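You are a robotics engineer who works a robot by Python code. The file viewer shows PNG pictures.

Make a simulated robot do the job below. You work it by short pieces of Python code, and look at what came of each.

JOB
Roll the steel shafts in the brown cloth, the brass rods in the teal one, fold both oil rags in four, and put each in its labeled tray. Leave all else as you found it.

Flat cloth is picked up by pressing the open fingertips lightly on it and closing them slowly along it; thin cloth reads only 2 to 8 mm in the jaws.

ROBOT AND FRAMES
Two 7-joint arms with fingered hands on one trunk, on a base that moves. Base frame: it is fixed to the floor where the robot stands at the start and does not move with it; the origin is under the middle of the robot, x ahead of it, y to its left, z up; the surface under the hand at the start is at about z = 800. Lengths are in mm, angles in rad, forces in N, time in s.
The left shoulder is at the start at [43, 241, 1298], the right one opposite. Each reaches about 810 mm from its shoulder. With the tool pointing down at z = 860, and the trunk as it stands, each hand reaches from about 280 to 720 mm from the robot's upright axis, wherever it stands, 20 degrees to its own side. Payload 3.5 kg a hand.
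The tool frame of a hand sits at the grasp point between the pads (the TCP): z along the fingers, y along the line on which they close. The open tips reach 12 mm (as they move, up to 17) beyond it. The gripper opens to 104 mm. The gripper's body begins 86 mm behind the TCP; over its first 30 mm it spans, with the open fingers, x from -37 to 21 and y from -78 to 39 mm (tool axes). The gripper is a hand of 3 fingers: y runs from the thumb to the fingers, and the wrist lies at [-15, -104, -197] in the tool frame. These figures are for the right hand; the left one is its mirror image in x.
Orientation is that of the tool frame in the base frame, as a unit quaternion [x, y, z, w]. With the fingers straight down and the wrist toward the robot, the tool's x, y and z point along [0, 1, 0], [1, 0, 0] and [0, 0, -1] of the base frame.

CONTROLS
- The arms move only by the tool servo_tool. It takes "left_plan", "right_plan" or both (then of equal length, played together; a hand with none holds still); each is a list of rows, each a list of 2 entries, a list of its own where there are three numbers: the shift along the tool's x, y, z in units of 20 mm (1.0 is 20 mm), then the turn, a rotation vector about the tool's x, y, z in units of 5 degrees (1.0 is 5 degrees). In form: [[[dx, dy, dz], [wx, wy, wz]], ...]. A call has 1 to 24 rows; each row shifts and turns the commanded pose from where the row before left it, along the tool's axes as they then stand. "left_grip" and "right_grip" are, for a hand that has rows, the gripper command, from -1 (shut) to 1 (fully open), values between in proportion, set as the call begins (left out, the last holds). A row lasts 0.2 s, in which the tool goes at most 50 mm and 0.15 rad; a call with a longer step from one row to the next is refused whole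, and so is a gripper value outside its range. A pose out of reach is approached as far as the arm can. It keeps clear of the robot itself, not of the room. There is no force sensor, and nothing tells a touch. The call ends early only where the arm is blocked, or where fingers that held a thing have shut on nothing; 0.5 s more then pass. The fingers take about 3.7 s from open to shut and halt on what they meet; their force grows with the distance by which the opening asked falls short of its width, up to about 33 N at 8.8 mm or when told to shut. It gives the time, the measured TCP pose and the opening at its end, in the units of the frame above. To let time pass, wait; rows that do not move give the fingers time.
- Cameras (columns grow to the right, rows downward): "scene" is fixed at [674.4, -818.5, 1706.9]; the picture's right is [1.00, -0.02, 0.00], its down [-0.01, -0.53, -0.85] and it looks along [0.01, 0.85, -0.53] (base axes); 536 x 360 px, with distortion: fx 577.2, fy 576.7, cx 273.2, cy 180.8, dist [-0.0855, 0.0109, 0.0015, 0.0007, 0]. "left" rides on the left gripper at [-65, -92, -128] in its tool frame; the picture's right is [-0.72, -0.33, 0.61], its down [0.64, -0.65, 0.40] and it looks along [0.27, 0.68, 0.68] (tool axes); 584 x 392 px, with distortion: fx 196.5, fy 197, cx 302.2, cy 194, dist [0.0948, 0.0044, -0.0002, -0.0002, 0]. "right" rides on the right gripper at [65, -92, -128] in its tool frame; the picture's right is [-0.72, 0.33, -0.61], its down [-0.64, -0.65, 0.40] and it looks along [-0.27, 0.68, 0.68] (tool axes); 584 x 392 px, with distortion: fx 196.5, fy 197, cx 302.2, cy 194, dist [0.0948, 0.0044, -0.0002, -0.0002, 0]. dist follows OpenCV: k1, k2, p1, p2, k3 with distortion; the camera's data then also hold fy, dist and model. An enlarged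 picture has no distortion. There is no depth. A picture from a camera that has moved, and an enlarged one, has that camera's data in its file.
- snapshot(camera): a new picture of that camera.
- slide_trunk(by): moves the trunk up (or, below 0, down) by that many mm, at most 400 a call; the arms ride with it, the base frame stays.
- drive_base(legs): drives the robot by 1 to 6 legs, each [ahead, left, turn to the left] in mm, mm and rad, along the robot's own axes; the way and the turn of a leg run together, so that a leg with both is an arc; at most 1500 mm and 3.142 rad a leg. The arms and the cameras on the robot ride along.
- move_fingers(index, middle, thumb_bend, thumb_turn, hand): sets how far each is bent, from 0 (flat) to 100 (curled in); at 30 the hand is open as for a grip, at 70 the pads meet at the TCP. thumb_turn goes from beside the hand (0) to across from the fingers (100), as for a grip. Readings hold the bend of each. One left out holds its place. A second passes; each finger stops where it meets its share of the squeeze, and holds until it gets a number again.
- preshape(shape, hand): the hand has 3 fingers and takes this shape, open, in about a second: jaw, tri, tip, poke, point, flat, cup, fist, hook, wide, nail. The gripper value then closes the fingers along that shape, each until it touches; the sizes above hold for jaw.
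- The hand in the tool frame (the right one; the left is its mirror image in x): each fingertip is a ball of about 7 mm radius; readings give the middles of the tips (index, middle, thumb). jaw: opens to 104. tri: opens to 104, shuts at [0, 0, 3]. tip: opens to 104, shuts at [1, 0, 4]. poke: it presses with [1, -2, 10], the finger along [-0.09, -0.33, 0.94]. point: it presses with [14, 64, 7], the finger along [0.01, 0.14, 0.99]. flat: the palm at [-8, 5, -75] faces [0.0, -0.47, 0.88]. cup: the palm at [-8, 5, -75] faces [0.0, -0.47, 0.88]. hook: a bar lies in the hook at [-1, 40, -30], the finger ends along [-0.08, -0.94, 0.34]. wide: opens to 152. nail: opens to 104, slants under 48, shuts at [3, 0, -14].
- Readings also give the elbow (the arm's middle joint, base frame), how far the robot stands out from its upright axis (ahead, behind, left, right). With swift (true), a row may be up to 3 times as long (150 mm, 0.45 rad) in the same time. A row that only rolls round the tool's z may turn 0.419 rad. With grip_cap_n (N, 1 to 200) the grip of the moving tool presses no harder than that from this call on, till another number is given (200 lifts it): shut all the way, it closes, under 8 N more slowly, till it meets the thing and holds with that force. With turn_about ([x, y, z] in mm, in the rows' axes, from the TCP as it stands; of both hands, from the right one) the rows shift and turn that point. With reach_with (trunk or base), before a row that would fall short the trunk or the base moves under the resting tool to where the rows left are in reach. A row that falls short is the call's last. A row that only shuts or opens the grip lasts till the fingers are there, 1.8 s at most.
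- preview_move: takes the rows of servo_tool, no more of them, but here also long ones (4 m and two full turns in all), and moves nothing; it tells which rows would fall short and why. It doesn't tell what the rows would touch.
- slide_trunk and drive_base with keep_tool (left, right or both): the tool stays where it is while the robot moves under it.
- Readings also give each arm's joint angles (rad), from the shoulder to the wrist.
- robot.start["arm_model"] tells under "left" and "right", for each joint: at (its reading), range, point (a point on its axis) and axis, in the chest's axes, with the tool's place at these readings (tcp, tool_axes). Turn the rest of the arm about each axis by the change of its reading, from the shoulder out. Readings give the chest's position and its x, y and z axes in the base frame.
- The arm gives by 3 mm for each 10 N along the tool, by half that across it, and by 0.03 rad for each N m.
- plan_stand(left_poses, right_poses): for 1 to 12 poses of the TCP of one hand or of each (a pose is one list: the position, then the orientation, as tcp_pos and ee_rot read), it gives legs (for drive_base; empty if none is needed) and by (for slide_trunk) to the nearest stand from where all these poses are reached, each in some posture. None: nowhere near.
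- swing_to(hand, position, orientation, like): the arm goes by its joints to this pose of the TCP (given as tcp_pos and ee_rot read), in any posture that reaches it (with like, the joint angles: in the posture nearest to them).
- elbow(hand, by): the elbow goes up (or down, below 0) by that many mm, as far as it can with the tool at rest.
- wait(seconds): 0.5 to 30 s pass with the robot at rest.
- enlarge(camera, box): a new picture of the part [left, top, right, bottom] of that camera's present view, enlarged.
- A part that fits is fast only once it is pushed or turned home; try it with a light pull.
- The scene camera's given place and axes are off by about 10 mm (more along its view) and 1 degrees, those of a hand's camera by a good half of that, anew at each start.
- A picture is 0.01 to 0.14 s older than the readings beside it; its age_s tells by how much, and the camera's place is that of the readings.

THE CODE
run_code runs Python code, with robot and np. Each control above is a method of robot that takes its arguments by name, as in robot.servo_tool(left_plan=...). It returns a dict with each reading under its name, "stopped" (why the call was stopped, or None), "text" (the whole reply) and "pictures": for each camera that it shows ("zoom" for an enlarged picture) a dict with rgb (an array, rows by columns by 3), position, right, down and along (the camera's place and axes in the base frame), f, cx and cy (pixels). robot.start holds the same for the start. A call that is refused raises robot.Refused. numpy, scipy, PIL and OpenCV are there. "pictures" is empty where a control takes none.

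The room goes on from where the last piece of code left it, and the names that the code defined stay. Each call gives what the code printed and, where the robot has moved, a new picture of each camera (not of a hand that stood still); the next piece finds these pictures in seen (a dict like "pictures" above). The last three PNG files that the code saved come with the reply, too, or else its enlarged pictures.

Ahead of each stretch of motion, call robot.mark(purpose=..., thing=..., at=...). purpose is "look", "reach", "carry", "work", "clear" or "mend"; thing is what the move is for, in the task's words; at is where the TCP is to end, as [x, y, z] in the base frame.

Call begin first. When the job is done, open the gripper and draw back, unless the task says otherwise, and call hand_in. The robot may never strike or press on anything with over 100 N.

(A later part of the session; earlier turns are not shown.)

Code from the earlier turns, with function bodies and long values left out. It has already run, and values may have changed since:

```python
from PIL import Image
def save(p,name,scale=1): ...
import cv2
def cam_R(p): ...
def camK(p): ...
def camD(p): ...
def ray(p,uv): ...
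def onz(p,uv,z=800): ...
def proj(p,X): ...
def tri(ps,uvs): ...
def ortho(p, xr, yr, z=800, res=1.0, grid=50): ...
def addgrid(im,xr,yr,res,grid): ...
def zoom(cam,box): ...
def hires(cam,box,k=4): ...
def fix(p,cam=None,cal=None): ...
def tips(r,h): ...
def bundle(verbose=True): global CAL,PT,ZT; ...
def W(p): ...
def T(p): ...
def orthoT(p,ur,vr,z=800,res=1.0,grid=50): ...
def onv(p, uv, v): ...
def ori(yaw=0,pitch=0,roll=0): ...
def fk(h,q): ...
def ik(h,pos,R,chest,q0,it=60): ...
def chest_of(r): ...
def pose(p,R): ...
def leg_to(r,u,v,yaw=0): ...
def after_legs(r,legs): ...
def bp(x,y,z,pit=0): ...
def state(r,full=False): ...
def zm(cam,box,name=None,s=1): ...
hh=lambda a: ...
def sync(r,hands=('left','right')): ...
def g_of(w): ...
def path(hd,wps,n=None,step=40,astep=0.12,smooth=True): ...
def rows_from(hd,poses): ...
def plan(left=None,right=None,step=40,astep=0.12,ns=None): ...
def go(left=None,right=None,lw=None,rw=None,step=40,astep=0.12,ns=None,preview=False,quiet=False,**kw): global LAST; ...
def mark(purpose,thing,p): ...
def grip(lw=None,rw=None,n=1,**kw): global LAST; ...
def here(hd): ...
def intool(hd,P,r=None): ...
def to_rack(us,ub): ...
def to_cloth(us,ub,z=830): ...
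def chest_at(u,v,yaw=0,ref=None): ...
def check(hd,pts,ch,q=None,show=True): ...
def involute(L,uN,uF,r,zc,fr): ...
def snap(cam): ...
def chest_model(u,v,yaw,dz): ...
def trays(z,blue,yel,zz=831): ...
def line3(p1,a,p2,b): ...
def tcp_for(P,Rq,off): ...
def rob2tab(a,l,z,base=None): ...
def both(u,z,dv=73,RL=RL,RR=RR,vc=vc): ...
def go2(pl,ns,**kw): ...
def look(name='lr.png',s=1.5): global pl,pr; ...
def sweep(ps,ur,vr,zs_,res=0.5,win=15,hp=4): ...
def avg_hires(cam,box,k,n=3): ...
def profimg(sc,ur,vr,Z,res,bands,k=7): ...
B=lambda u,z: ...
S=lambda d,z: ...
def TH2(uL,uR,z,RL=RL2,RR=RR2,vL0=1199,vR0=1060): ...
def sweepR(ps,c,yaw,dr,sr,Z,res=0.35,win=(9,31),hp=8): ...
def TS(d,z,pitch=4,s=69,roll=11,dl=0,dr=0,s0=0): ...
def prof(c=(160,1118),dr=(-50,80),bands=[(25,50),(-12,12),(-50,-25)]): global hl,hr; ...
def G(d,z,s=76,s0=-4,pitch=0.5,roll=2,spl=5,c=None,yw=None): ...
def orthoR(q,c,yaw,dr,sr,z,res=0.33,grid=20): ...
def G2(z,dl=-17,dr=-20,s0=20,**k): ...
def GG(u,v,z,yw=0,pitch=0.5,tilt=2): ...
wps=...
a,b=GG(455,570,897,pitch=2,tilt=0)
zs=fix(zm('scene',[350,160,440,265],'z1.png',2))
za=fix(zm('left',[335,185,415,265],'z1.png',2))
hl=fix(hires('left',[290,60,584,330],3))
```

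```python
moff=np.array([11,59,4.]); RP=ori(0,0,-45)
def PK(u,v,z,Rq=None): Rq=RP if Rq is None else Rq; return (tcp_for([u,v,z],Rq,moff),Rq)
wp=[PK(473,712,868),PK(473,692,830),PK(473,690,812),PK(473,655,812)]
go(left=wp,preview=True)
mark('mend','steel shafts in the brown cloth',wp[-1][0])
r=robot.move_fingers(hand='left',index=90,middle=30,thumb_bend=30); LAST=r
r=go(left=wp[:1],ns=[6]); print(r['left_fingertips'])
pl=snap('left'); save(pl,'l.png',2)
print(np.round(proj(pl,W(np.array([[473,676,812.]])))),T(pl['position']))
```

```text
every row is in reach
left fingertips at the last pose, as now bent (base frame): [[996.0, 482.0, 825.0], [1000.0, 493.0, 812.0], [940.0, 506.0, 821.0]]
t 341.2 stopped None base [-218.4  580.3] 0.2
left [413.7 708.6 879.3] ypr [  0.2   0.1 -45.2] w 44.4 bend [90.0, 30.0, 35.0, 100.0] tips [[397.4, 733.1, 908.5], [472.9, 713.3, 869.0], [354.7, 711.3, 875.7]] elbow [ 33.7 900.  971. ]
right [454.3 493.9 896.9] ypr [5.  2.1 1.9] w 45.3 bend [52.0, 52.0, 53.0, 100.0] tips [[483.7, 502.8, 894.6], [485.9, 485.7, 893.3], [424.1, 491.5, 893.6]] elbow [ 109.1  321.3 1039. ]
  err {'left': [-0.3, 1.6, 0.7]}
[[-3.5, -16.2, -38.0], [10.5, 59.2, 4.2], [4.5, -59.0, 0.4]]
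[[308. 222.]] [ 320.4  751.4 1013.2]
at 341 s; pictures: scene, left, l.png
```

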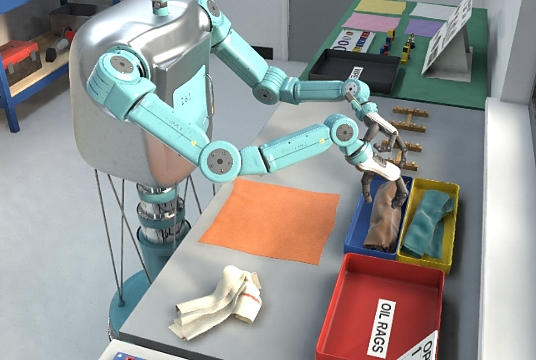

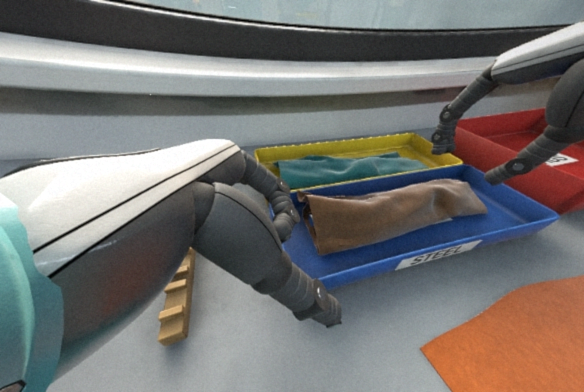

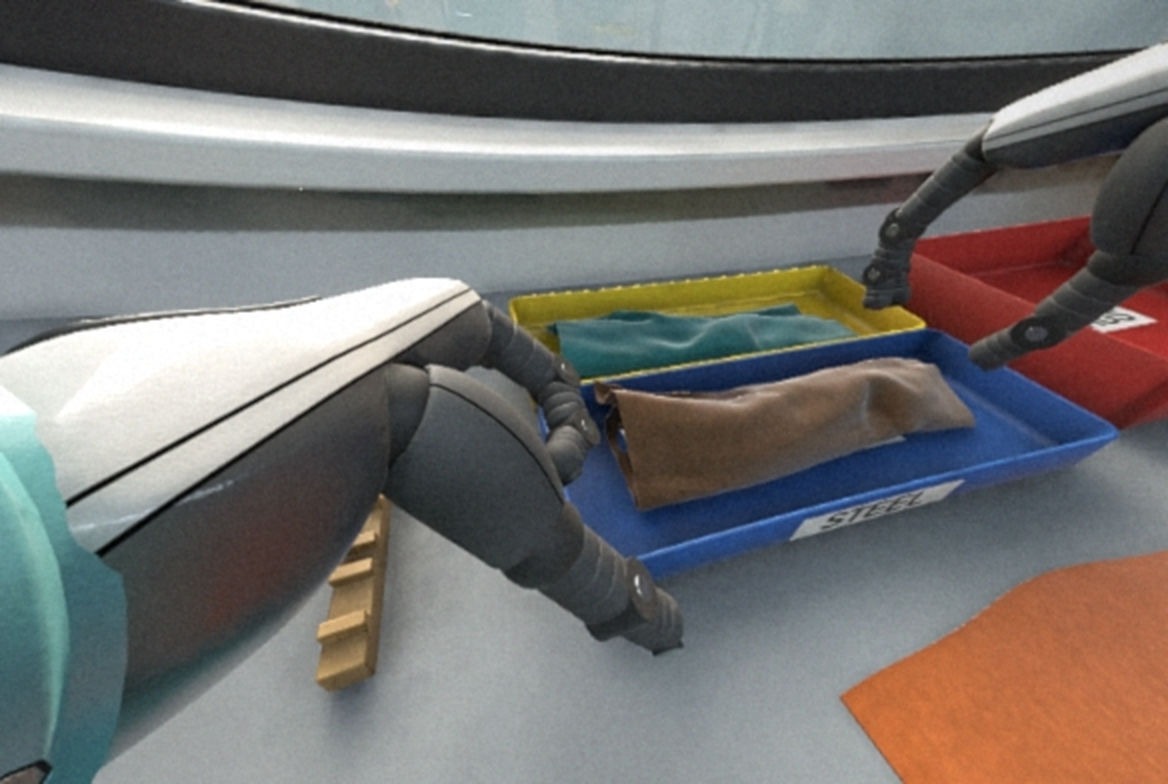

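```python
zc=fix(zm('left',[280,180,350,260],'z1.png',2))
print(np.round(onv(za,np.array([[520,330],[558,385],[596,435]]),676),1))
for z in (806,812,818): print(z,np.round(T(onz(za,np.array([[520,333],[555,388],[594,434]]),z)),1).tolist())
```

```text
[[476.5 676.  820.2]
 [471.2 676.  814.2]
 [465.1 676.  810.5]]
806 [[484.5, 673.8, 806.0], [475.5, 675.2, 806.0], [467.7, 675.4, 806.0]]
812 [[481.0, 674.8, 812.0], [472.3, 676.1, 812.0], [464.7, 676.3, 812.0]]
818 [[477.5, 675.9, 818.0], [469.0, 677.1, 818.0], [461.6, 677.3, 818.0]]
at 341 s; pictures: z1.png
```

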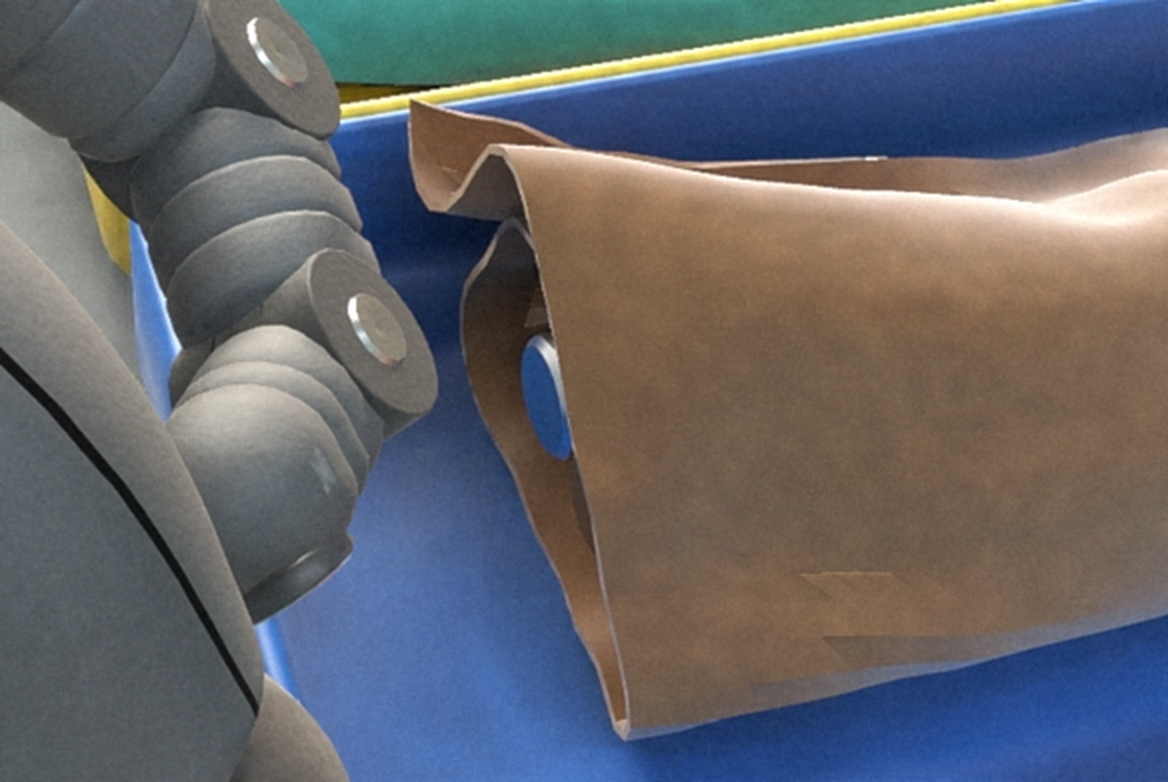

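```python
for vv in (674,676,678): print(np.round(onv(zc,np.array([[546,398],[535,337],[566,459]]),vv),1).tolist())
X=onv(zc,np.array([[546,398]]),676)[0]; print('diam',np.hypot(31,122)/zc['f']*np.linalg.norm(X-T(zc['position'])))
for a_,b_ in (((386,157),(497,148)),((805,727),(626,738)),((288,117),(411,102)),((362,224),(437,210)),((432,255),(462,310))):
    P,e=tri([za,zc],[a_,b_]); print(np.round(T(P),1),np.round(e,1))
```

```text
[[469.1, 674.0, 819.9], [474.9, 674.0, 825.5], [460.9, 674.0, 817.2]]
[[465.2, 676.0, 824.9], [470.9, 676.0, 830.3], [457.3, 676.0, 822.3]]
[[461.4, 678.0, 829.9], [466.9, 678.0, 835.2], [453.7, 678.0, 827.4]]
diam 16.120662861340936
[484.  679.2 852.5] [0.7 0.7]
[425.2 679.9 811.4] [0.5 0.5]
[503.7 683.4 843.9] [0.4 0.4]
[488.8 684.2 838.3] [0.4 0.4]
[501.5 674.4 804. ] [1.3 1.3]
at 341 s; pictures: none, as the robot has not moved
```

```python
ia=np.asarray(za['rgb']).copy(); ic=np.asarray(zc['rgb']).copy()
th=np.linspace(0,2*np.pi,40)
for vv,col in ((672,(255,0,0)),(674,(0,255,0)),(676,(255,255,0)),(678,(255,0,255))):
    c=onv(zc,np.array([[546,398]]),vv)[0]; P=c+8*np.stack([np.cos(th),0*th,np.sin(th)],1)
    cv2.polylines(ia,[proj(za,W(P)).round().astype(np.int32)],True,col,1); cv2.polylines(ic,[proj(zc,W(P)).round().astype(np.int32)],True,col,1)
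im=np.hstack([ia[250:520,420:700],ic[250:520,420:700]]); Image.fromarray(im).resize((1400,675),Image.LANCZOS).save('o.png')
```

```text
at 341 s; pictures: o.png
```

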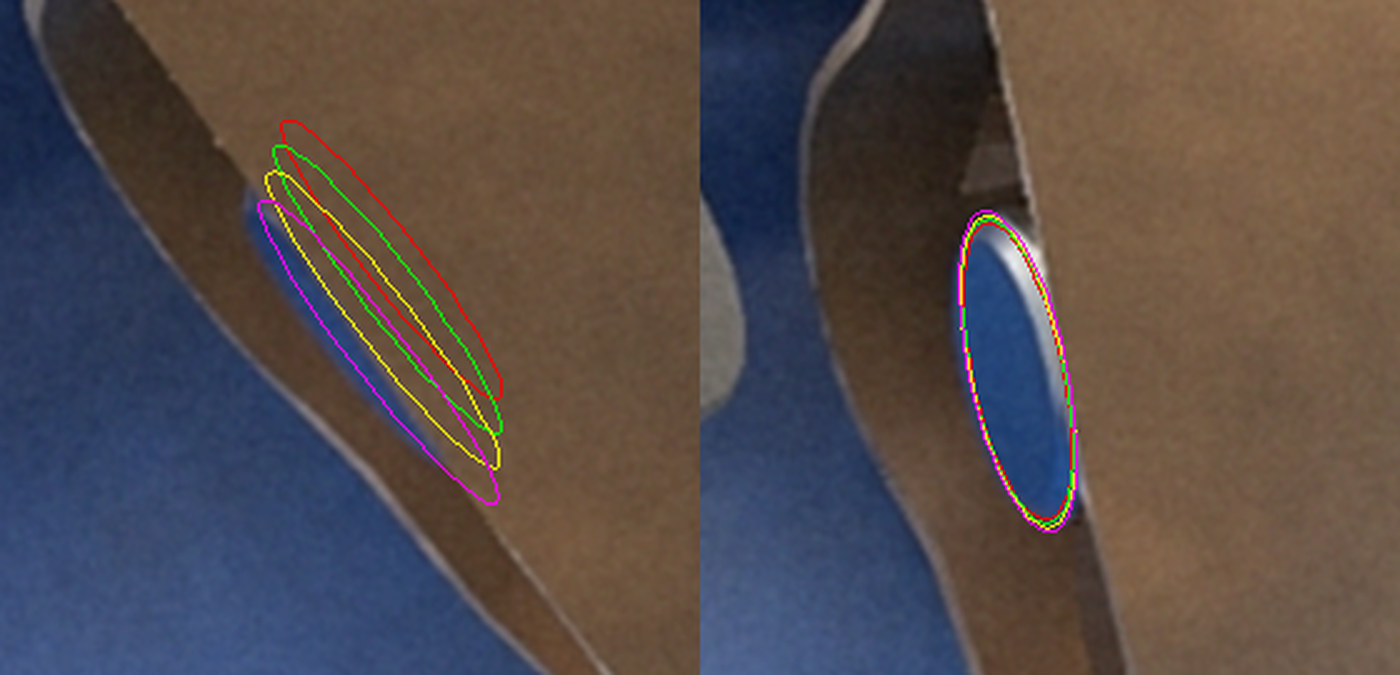

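```python
RP=ori(0,0,-60); moff=np.array([10.5,59.2,4.2])
wp=[PK(463.5,703,843),PK(463.5,686,826),PK(463.5,667,824)]
go(left=wp,preview=True)
lab0=orthoT(fix(zm('scene',[350,160,440,265])),(380,520),(360,740),z=812,res=0.4,grid=20)
r=go(left=wp[:2],ns=[3,3]); zc=fix(zm('left',[250,160,370,270],'z1.png',2))
r=go(left=wp[2:],ns=[5]); zd=fix(zm('left',[250,160,370,270],'z2.png',2))
lab1=orthoT(fix(zm('scene',[350,160,440,265])),(380,520),(360,740),z=812,res=0.4,grid=20)
Image.fromarray(np.vstack([lab0,lab1])).save('o.png')
```

```text
every row is in reach
left fingertips at the last pose, as now bent (base frame): [[961.0, 550.0, 858.0], [1022.0, 499.0, 824.0], [911.0, 536.0, 831.0]]
t 342.8 stopped None base [-218.4  580.3] 0.2
left [404.3 686.1 837.4] ypr [  0.    0.2 -59.9] w 44.4 bend [90.0, 30.0, 35.0, 100.0] tips [[388.0, 717.3, 859.4], [463.6, 687.8, 826.5], [345.3, 688.0, 833.1]] elbow [ 21.6 873.7 954. ]
right [454.3 494.  896.9] ypr [5.  2.1 1.9] w 45.3 bend [52.0, 52.0, 53.0, 100.0] tips [[483.6, 502.9, 894.6], [485.9, 485.8, 893.3], [424.1, 491.6, 893.6]] elbow [ 109.1  321.3 1039. ]
  err {'left': [0.0, 1.8, 0.2]}
t 344.3 stopped None base [-218.4  580.3] 0.2
left [404.7 666.7 836.5] ypr [  0.2   0.3 -59.8] w 44.4 bend [90.0, 30.0, 35.0, 100.0] tips [[388.3, 697.8, 858.6], [464.4, 669.6, 826.2], [345.7, 668.5, 832.1]] elbow [ 23.2 875.3 955. ]
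right [454.3 493.9 896.9] ypr [5.  2.1 1.9] w 45.3 bend [52.0, 52.0, 53.0, 100.0] tips [[483.7, 502.8, 894.6], [485.9, 485.7, 893.3], [424.1, 491.5, 893.6]] elbow [ 109.1  321.3 1039. ]
  err {'left': [0.4, 1.3, 1.3]}
at 345 s; pictures: scene, left, z1.png, z2.png, o.png
```

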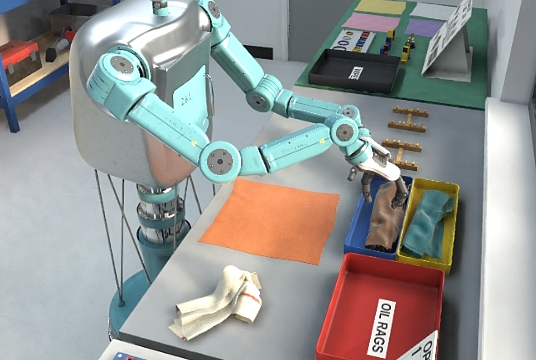

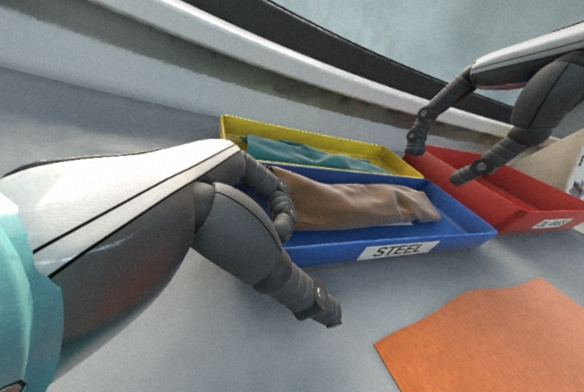

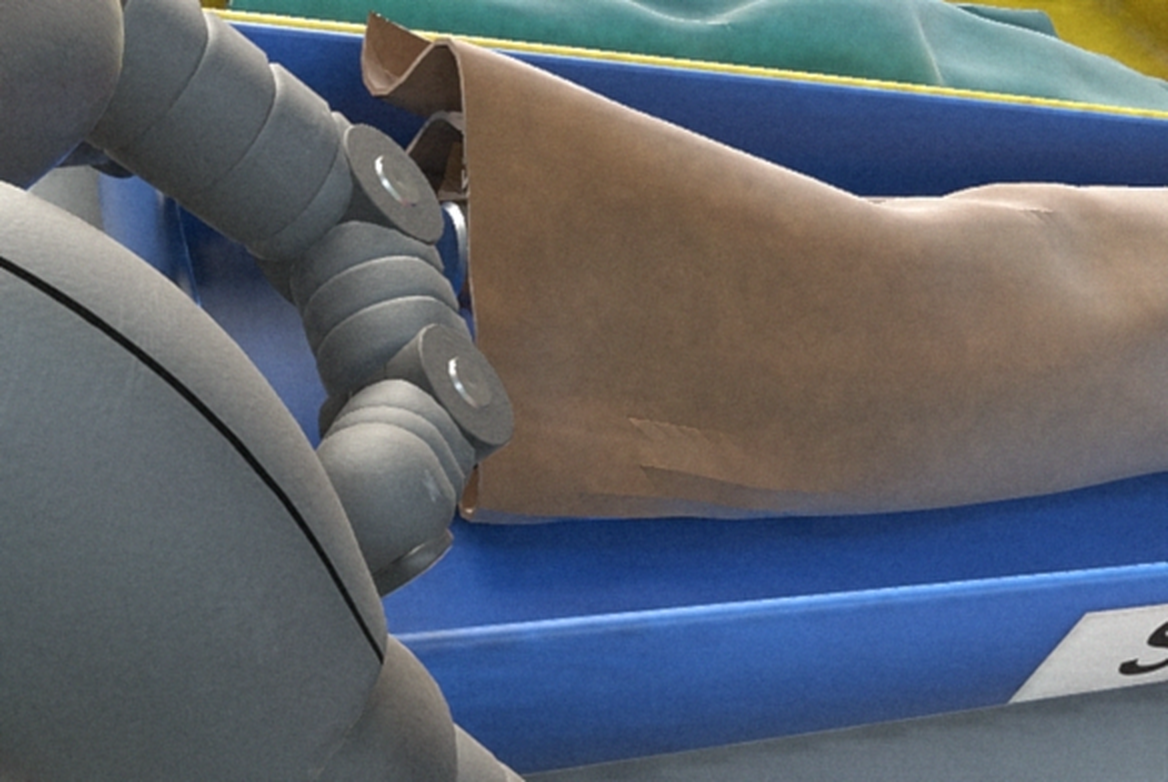

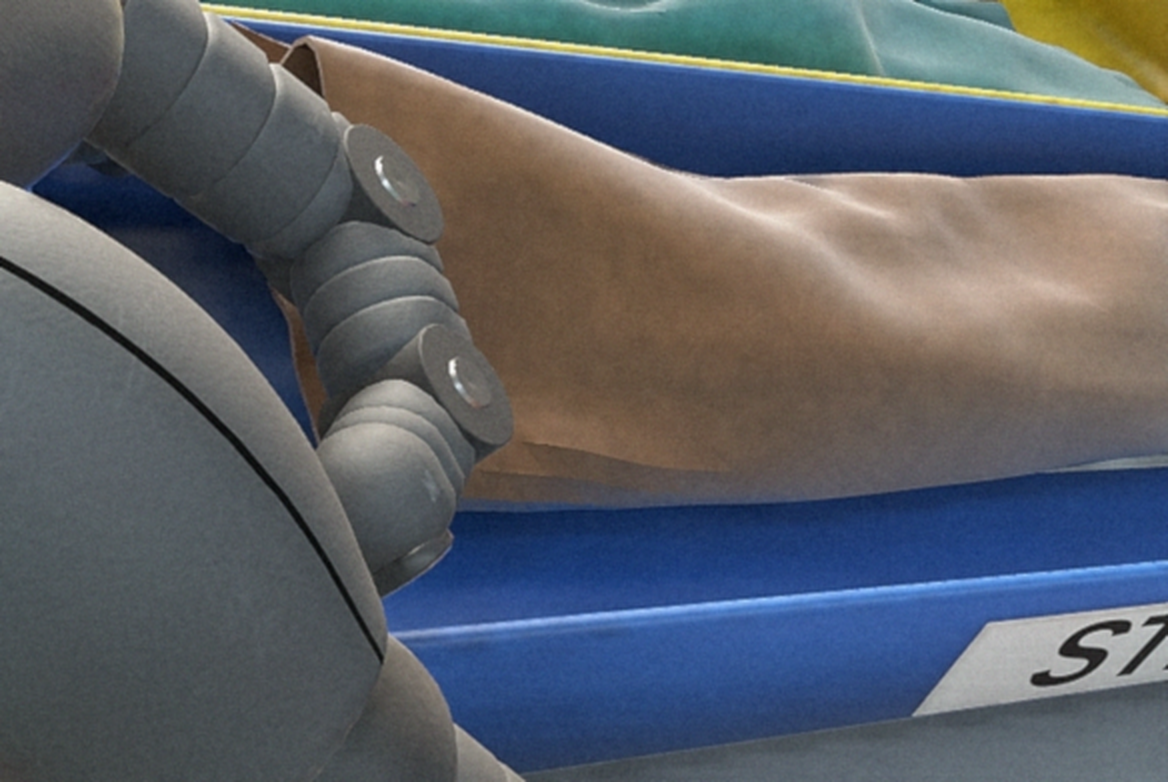

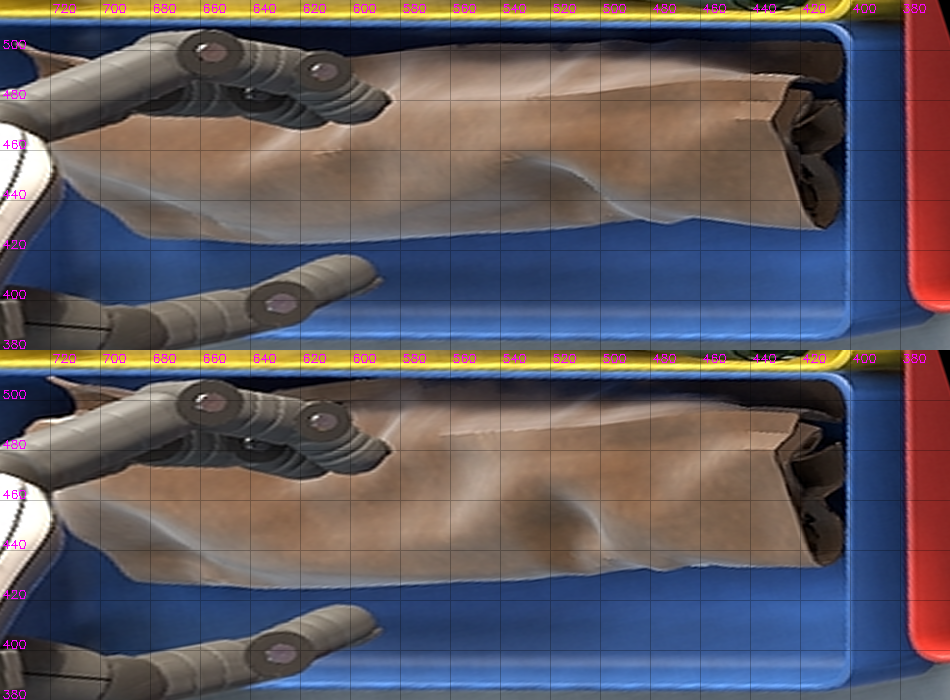

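```python
mark('clear','steel shafts in the brown cloth',PK(466,730,864)[0])
r=go(left=[PK(464,690,833),PK(468,730,864)],ns=[2,3])
pl=snap('left'); c=proj(pl,W(np.array([[463,676,822.]])))[0]; print(c,T(pl['position']))
zc=fix(zm('left',[c[0]-38,c[1]-45,c[0]+42,c[1]+40],'z1.png',2))
zs=fix(zm('scene',[350,160,440,265],'z2.png',2))
```

```text
t 346.8 stopped None base [-218.4  580.3] 0.2
left [408.4 729.1 876. ] ypr [  0.    0.2 -59.9] w 44.4 bend [90.0, 30.0, 35.0, 100.0] tips [[392.1, 760.2, 898.0], [467.0, 731.0, 864.9], [349.4, 731.0, 871.7]] elbow [ 23.2 912.3 967. ]
right [454.2 493.9 896.8] ypr [5.  2.1 1.9] w 45.3 bend [52.0, 52.0, 53.0, 100.0] tips [[483.6, 502.7, 894.5], [485.8, 485.7, 893.2], [424.0, 491.5, 893.5]] elbow [ 109.1  321.3 1038. ]
  err {'left': [-0.4, 0.7, 0.8]}
[312.7 223.7] [314.9 804.7 994.6]
at 347 s; pictures: scene, left, z1.png, z2.png
```

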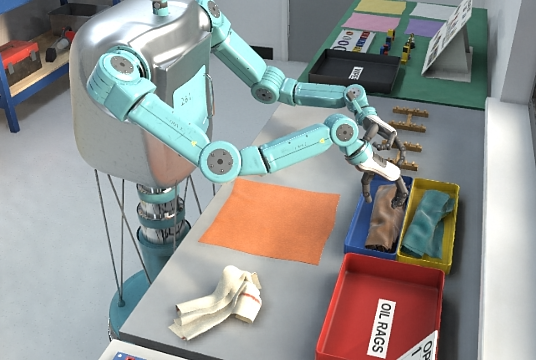

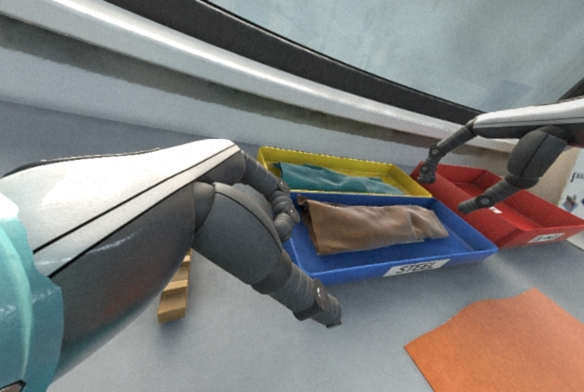

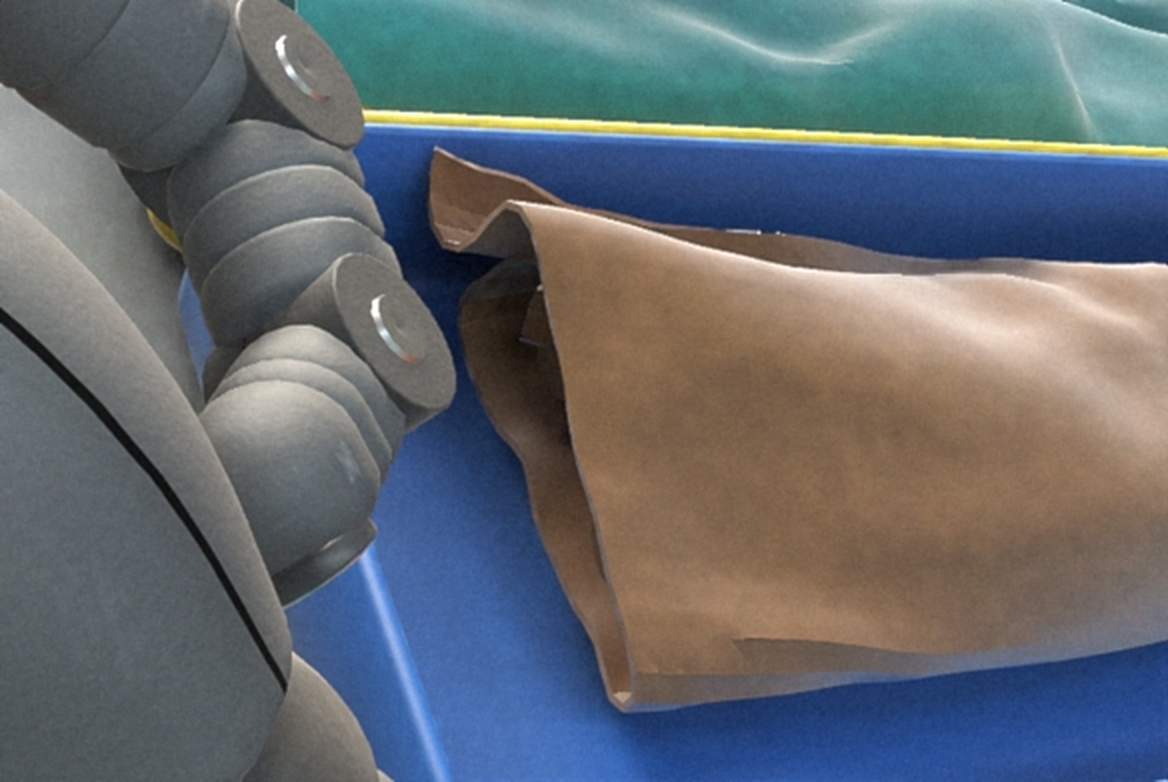

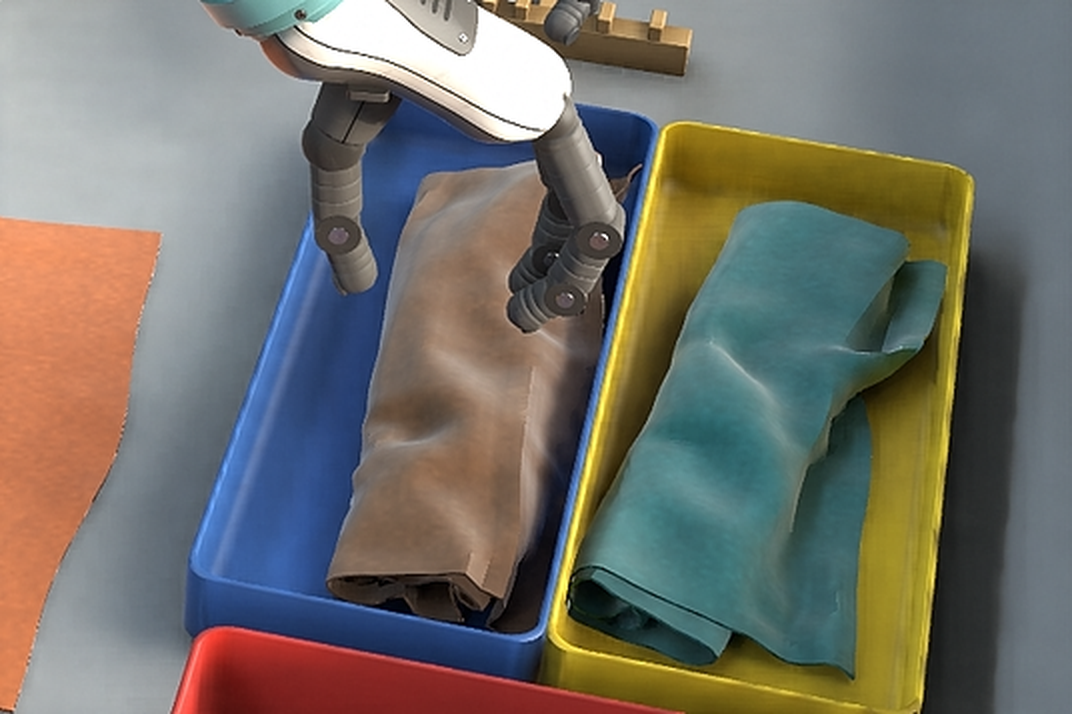

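```python
p0=fix(robot.start['pictures']['scene'],'scene')
Image.fromarray(orthoT(p0,(-20,700),(-20,1320),z=801,res=1.2,grid=100)).save('o.png'); save(p0,'s0.png',2)
h=fix(hires('scene',[150,165,350,355],5)); save(h,'s.png')
```

```text
at 347 s; pictures: o.png, s0.png, s.png
```

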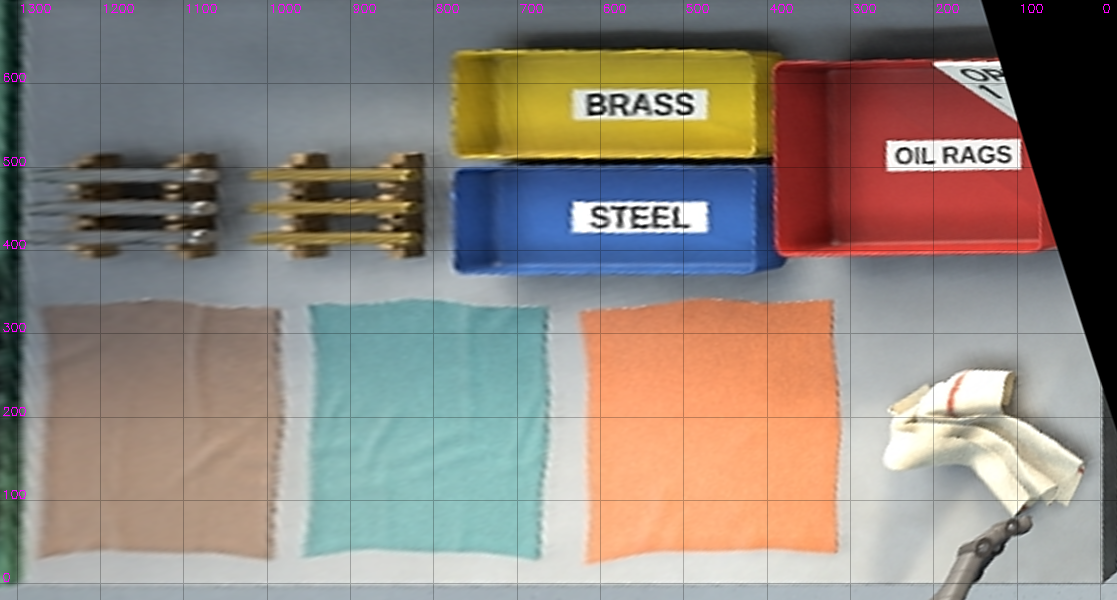

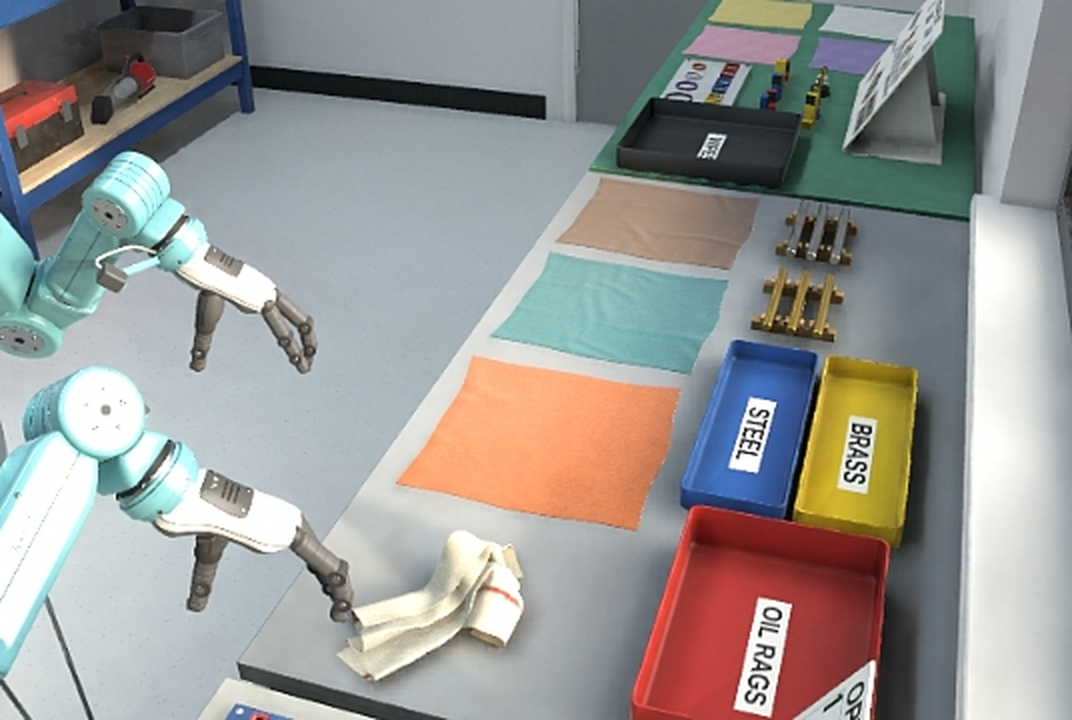

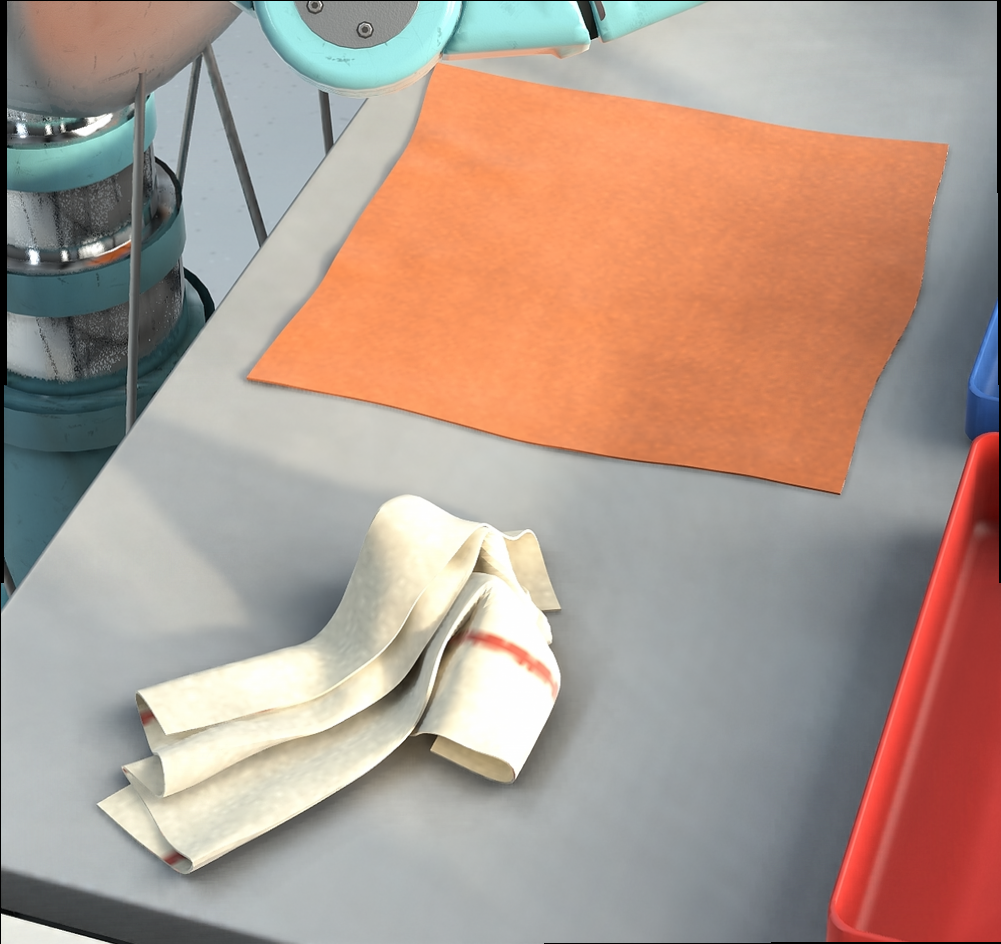

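```python
ch=chest_model(-305,472,0,-100); R00=ori(0,0,0)
for hd,v in (('left',600),('right',346)):
    print(check(hd,[(np.array([u,v,z]),R00) for u,z in ((330,810),(200,930),(45,815))],ch))
mark('reach','orange oil rag',[318,346,850])
Rf=ori(0,-1.5,0)
r=go(left=[(rob2tab(612,128,885),Rf)],right=[(rob2tab(612,-126,885),Rf)],lw=34,rw=34,quiet=True)
r=robot.drive_base(legs=[leg_to(LAST,-305,472,0)]); LAST=r; sync(r); state(r)
look()
hl=fix(hires('left',[150,0,584,392],3)); hr=fix(hires('right',[0,0,430,392],3))
Image.fromarray(np.vstack([orthoT(q,(250,400),(290,660),z=801.3,res=0.35,grid=20) for q in (hl,hr)])).save('o.png')
```

```text
left [330, 600, 810] err 0.0 0.0 [0.91, 0.21, -0.76, 1.19, 0.26, -1.16, 0.65] elbow [-16.0, 756.0, 997.0]
left [200, 600, 930] err 0.1 0.0 [0.79, 0.39, -0.7, 2.03, 0.31, -1.77, 0.8] elbow [-47.0, 809.0, 984.0]
left [45, 600, 815] err 0.0 0.0 [0.3, 0.57, -0.93, 2.36, -0.08, -1.63, 1.03] elbow [-179.0, 857.0, 937.0]
True
right [330, 346, 810] err 0.0 0.0 [0.9, 0.2, -0.75, 1.19, 0.25, -1.16, 0.64] elbow [-16.0, 190.0, 996.0]
right [200, 346, 930] err 0.1 0.0 [0.79, 0.37, -0.7, 2.02, 0.3, -1.78, 0.79] elbow [-47.0, 139.0, 982.0]
right [45, 346, 815] err 0.0 0.0 [0.29, 0.56, -0.92, 2.35, -0.09, -1.63, 1.03] elbow [-180.0, 91.0, 935.0]
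True
t 350.8 stopped None base [-303.4  471.2] 0.0
left [306.6 602.4 886. ] ypr [-0.1 -1.1 -0. ] w 31.8 bend [57.0, 57.0, 58.0, 100.0] tips [[330.1, 597.0, 881.5], [330.5, 614.0, 881.3], [280.4, 602.5, 883.2]] elbow [  -7.4  782.4 1012. ]
right [306.3 347.9 885.2] ypr [ 0.2 -1.4  0.2] w 34.5 bend [57.0, 57.0, 57.0, 100.0] tips [[330.1, 353.4, 880.6], [329.9, 337.0, 882.1], [282.4, 348.2, 882.7]] elbow [  -7.   169.5 1008. ]
at 351 s; pictures: scene, right, left, lr.png, o.png
```

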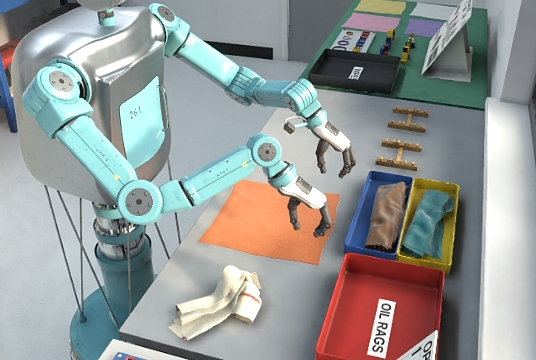

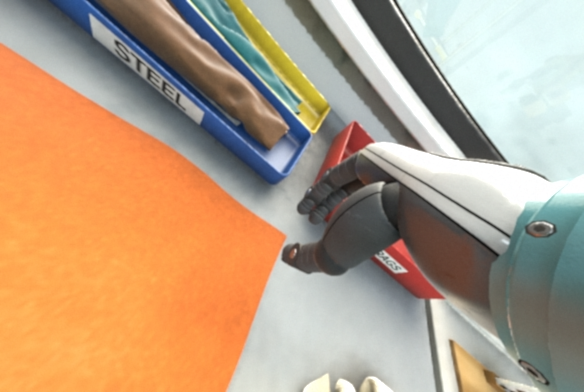

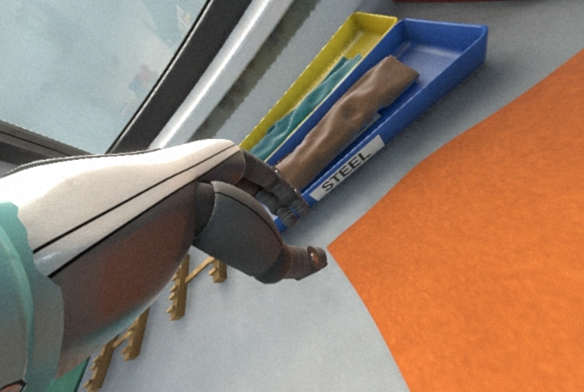

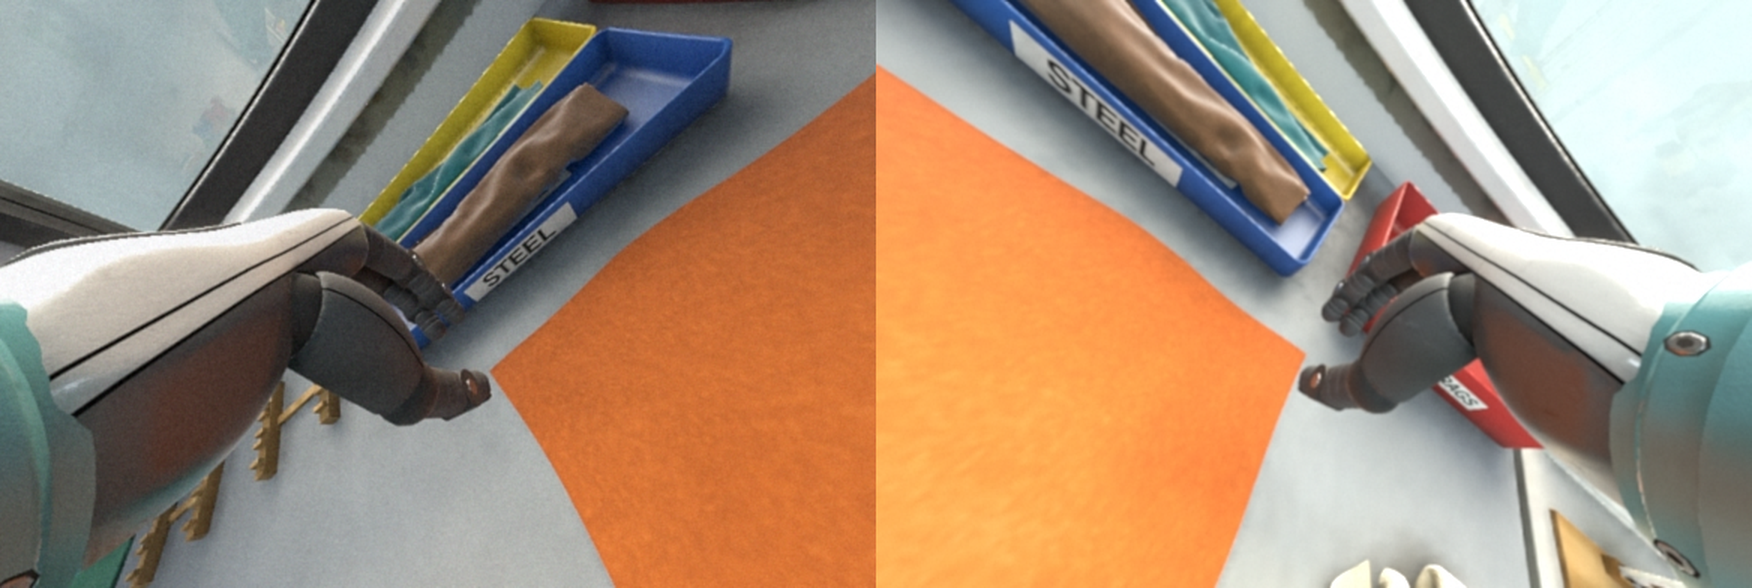

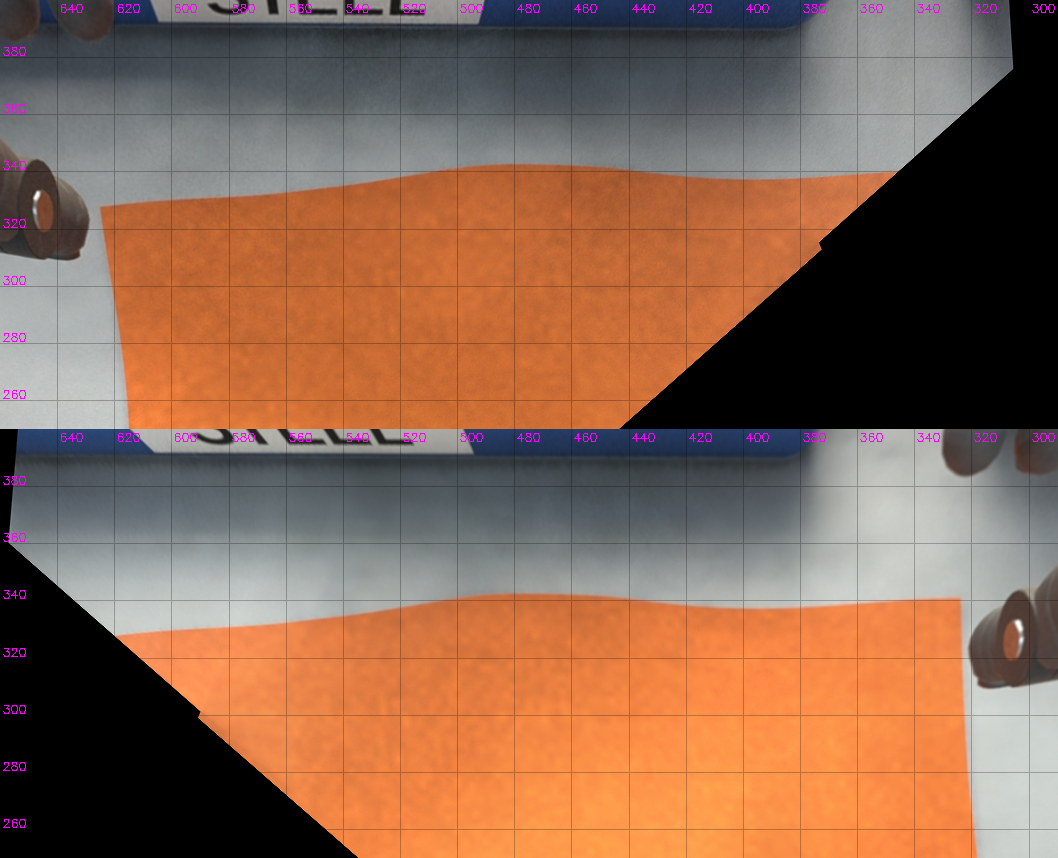

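```python
A=lambda u,v,z: np.array([u,v,z],float)
mark('reach','orange oil rag',A(323.5,346,810))
r=go(left=[(A(313,602,826),Rf),(A(313,602,809.8),Rf)],right=[(A(323.5,346,826),Rf),(A(323.5,346,809.8),Rf)],ns=[3,3])
r=go(left=[(A(298,602,809.8),Rf),(A(298,602,809.8),Rf)],right=[(A(308.5,346,809.8),Rf),(A(308.5,346,809.8),Rf)],ns=[6,3],lw=0,rw=0,grip_cap_n=15)
print(r['left_fingertips'],r['right_fingertips'])
a=fix(zm('left',[255,190,365,290],'z1.png',2)); b=fix(zm('right',[240,190,350,290],'z2.png',2)); c=fix(zm('scene',[295,235,340,270],'z3.png',2))
```

```text
t 352.5 stopped None base [-303.7  470.8] 0.0
left [313.5 602.1 812.2] ypr [-0.1 -1.1 -0.1] w 32.1 bend [57.0, 57.0, 58.0, 100.0] tips [[337.0, 596.7, 807.8], [337.4, 613.7, 807.5], [287.4, 602.3, 809.4]] elbow [-21.2 770.2 993. ]
right [323.5 345.8 812.5] ypr [ 0.2 -1.1  0.2] w 34.8 bend [57.0, 57.0, 57.0, 100.0] tips [[347.3, 351.3, 808.1], [347.1, 334.9, 809.5], [299.7, 346.0, 809.9]] elbow [-15.3 184.6 995. ]
  err {'left': [0.5, 0.1, 2.4], 'right': [0.0, -0.2, 2.7]}
t 354.8 stopped None base [-303.7  470.8] 0.0
left [298.6 600.7 812.8] ypr [-0.1 -1.1 -0.2] w 0.0 bend [67.0, 71.0, 70.0, 100.0] tips [[303.5, 598.6, 807.8], [299.2, 611.2, 808.9], [289.6, 601.8, 808.8]] elbow [-29.8 776.8 986. ]
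right [308.2 347.5 812.8] ypr [ 0.2 -1.3  0.4] w 0.0 bend [71.0, 72.0, 70.0, 100.0] tips [[308.6, 352.7, 810.1], [306.9, 336.7, 808.8], [301.9, 345.6, 809.3]] elbow [-24.8 178.2 988. ]
  err {'left': [0.6, -1.3, 3.0], 'right': [-0.3, 1.5, 3.0]}
[[-2.1, 5.0, 4.9], [10.5, 0.7, 3.9], [1.1, -8.9, 4.2]] [[5.2, 0.4, 2.7], [-10.8, -1.3, 4.0], [-1.9, -6.3, 3.6]]
at 355 s; pictures: scene, right, left, z1.png, z2.png, z3.png
```

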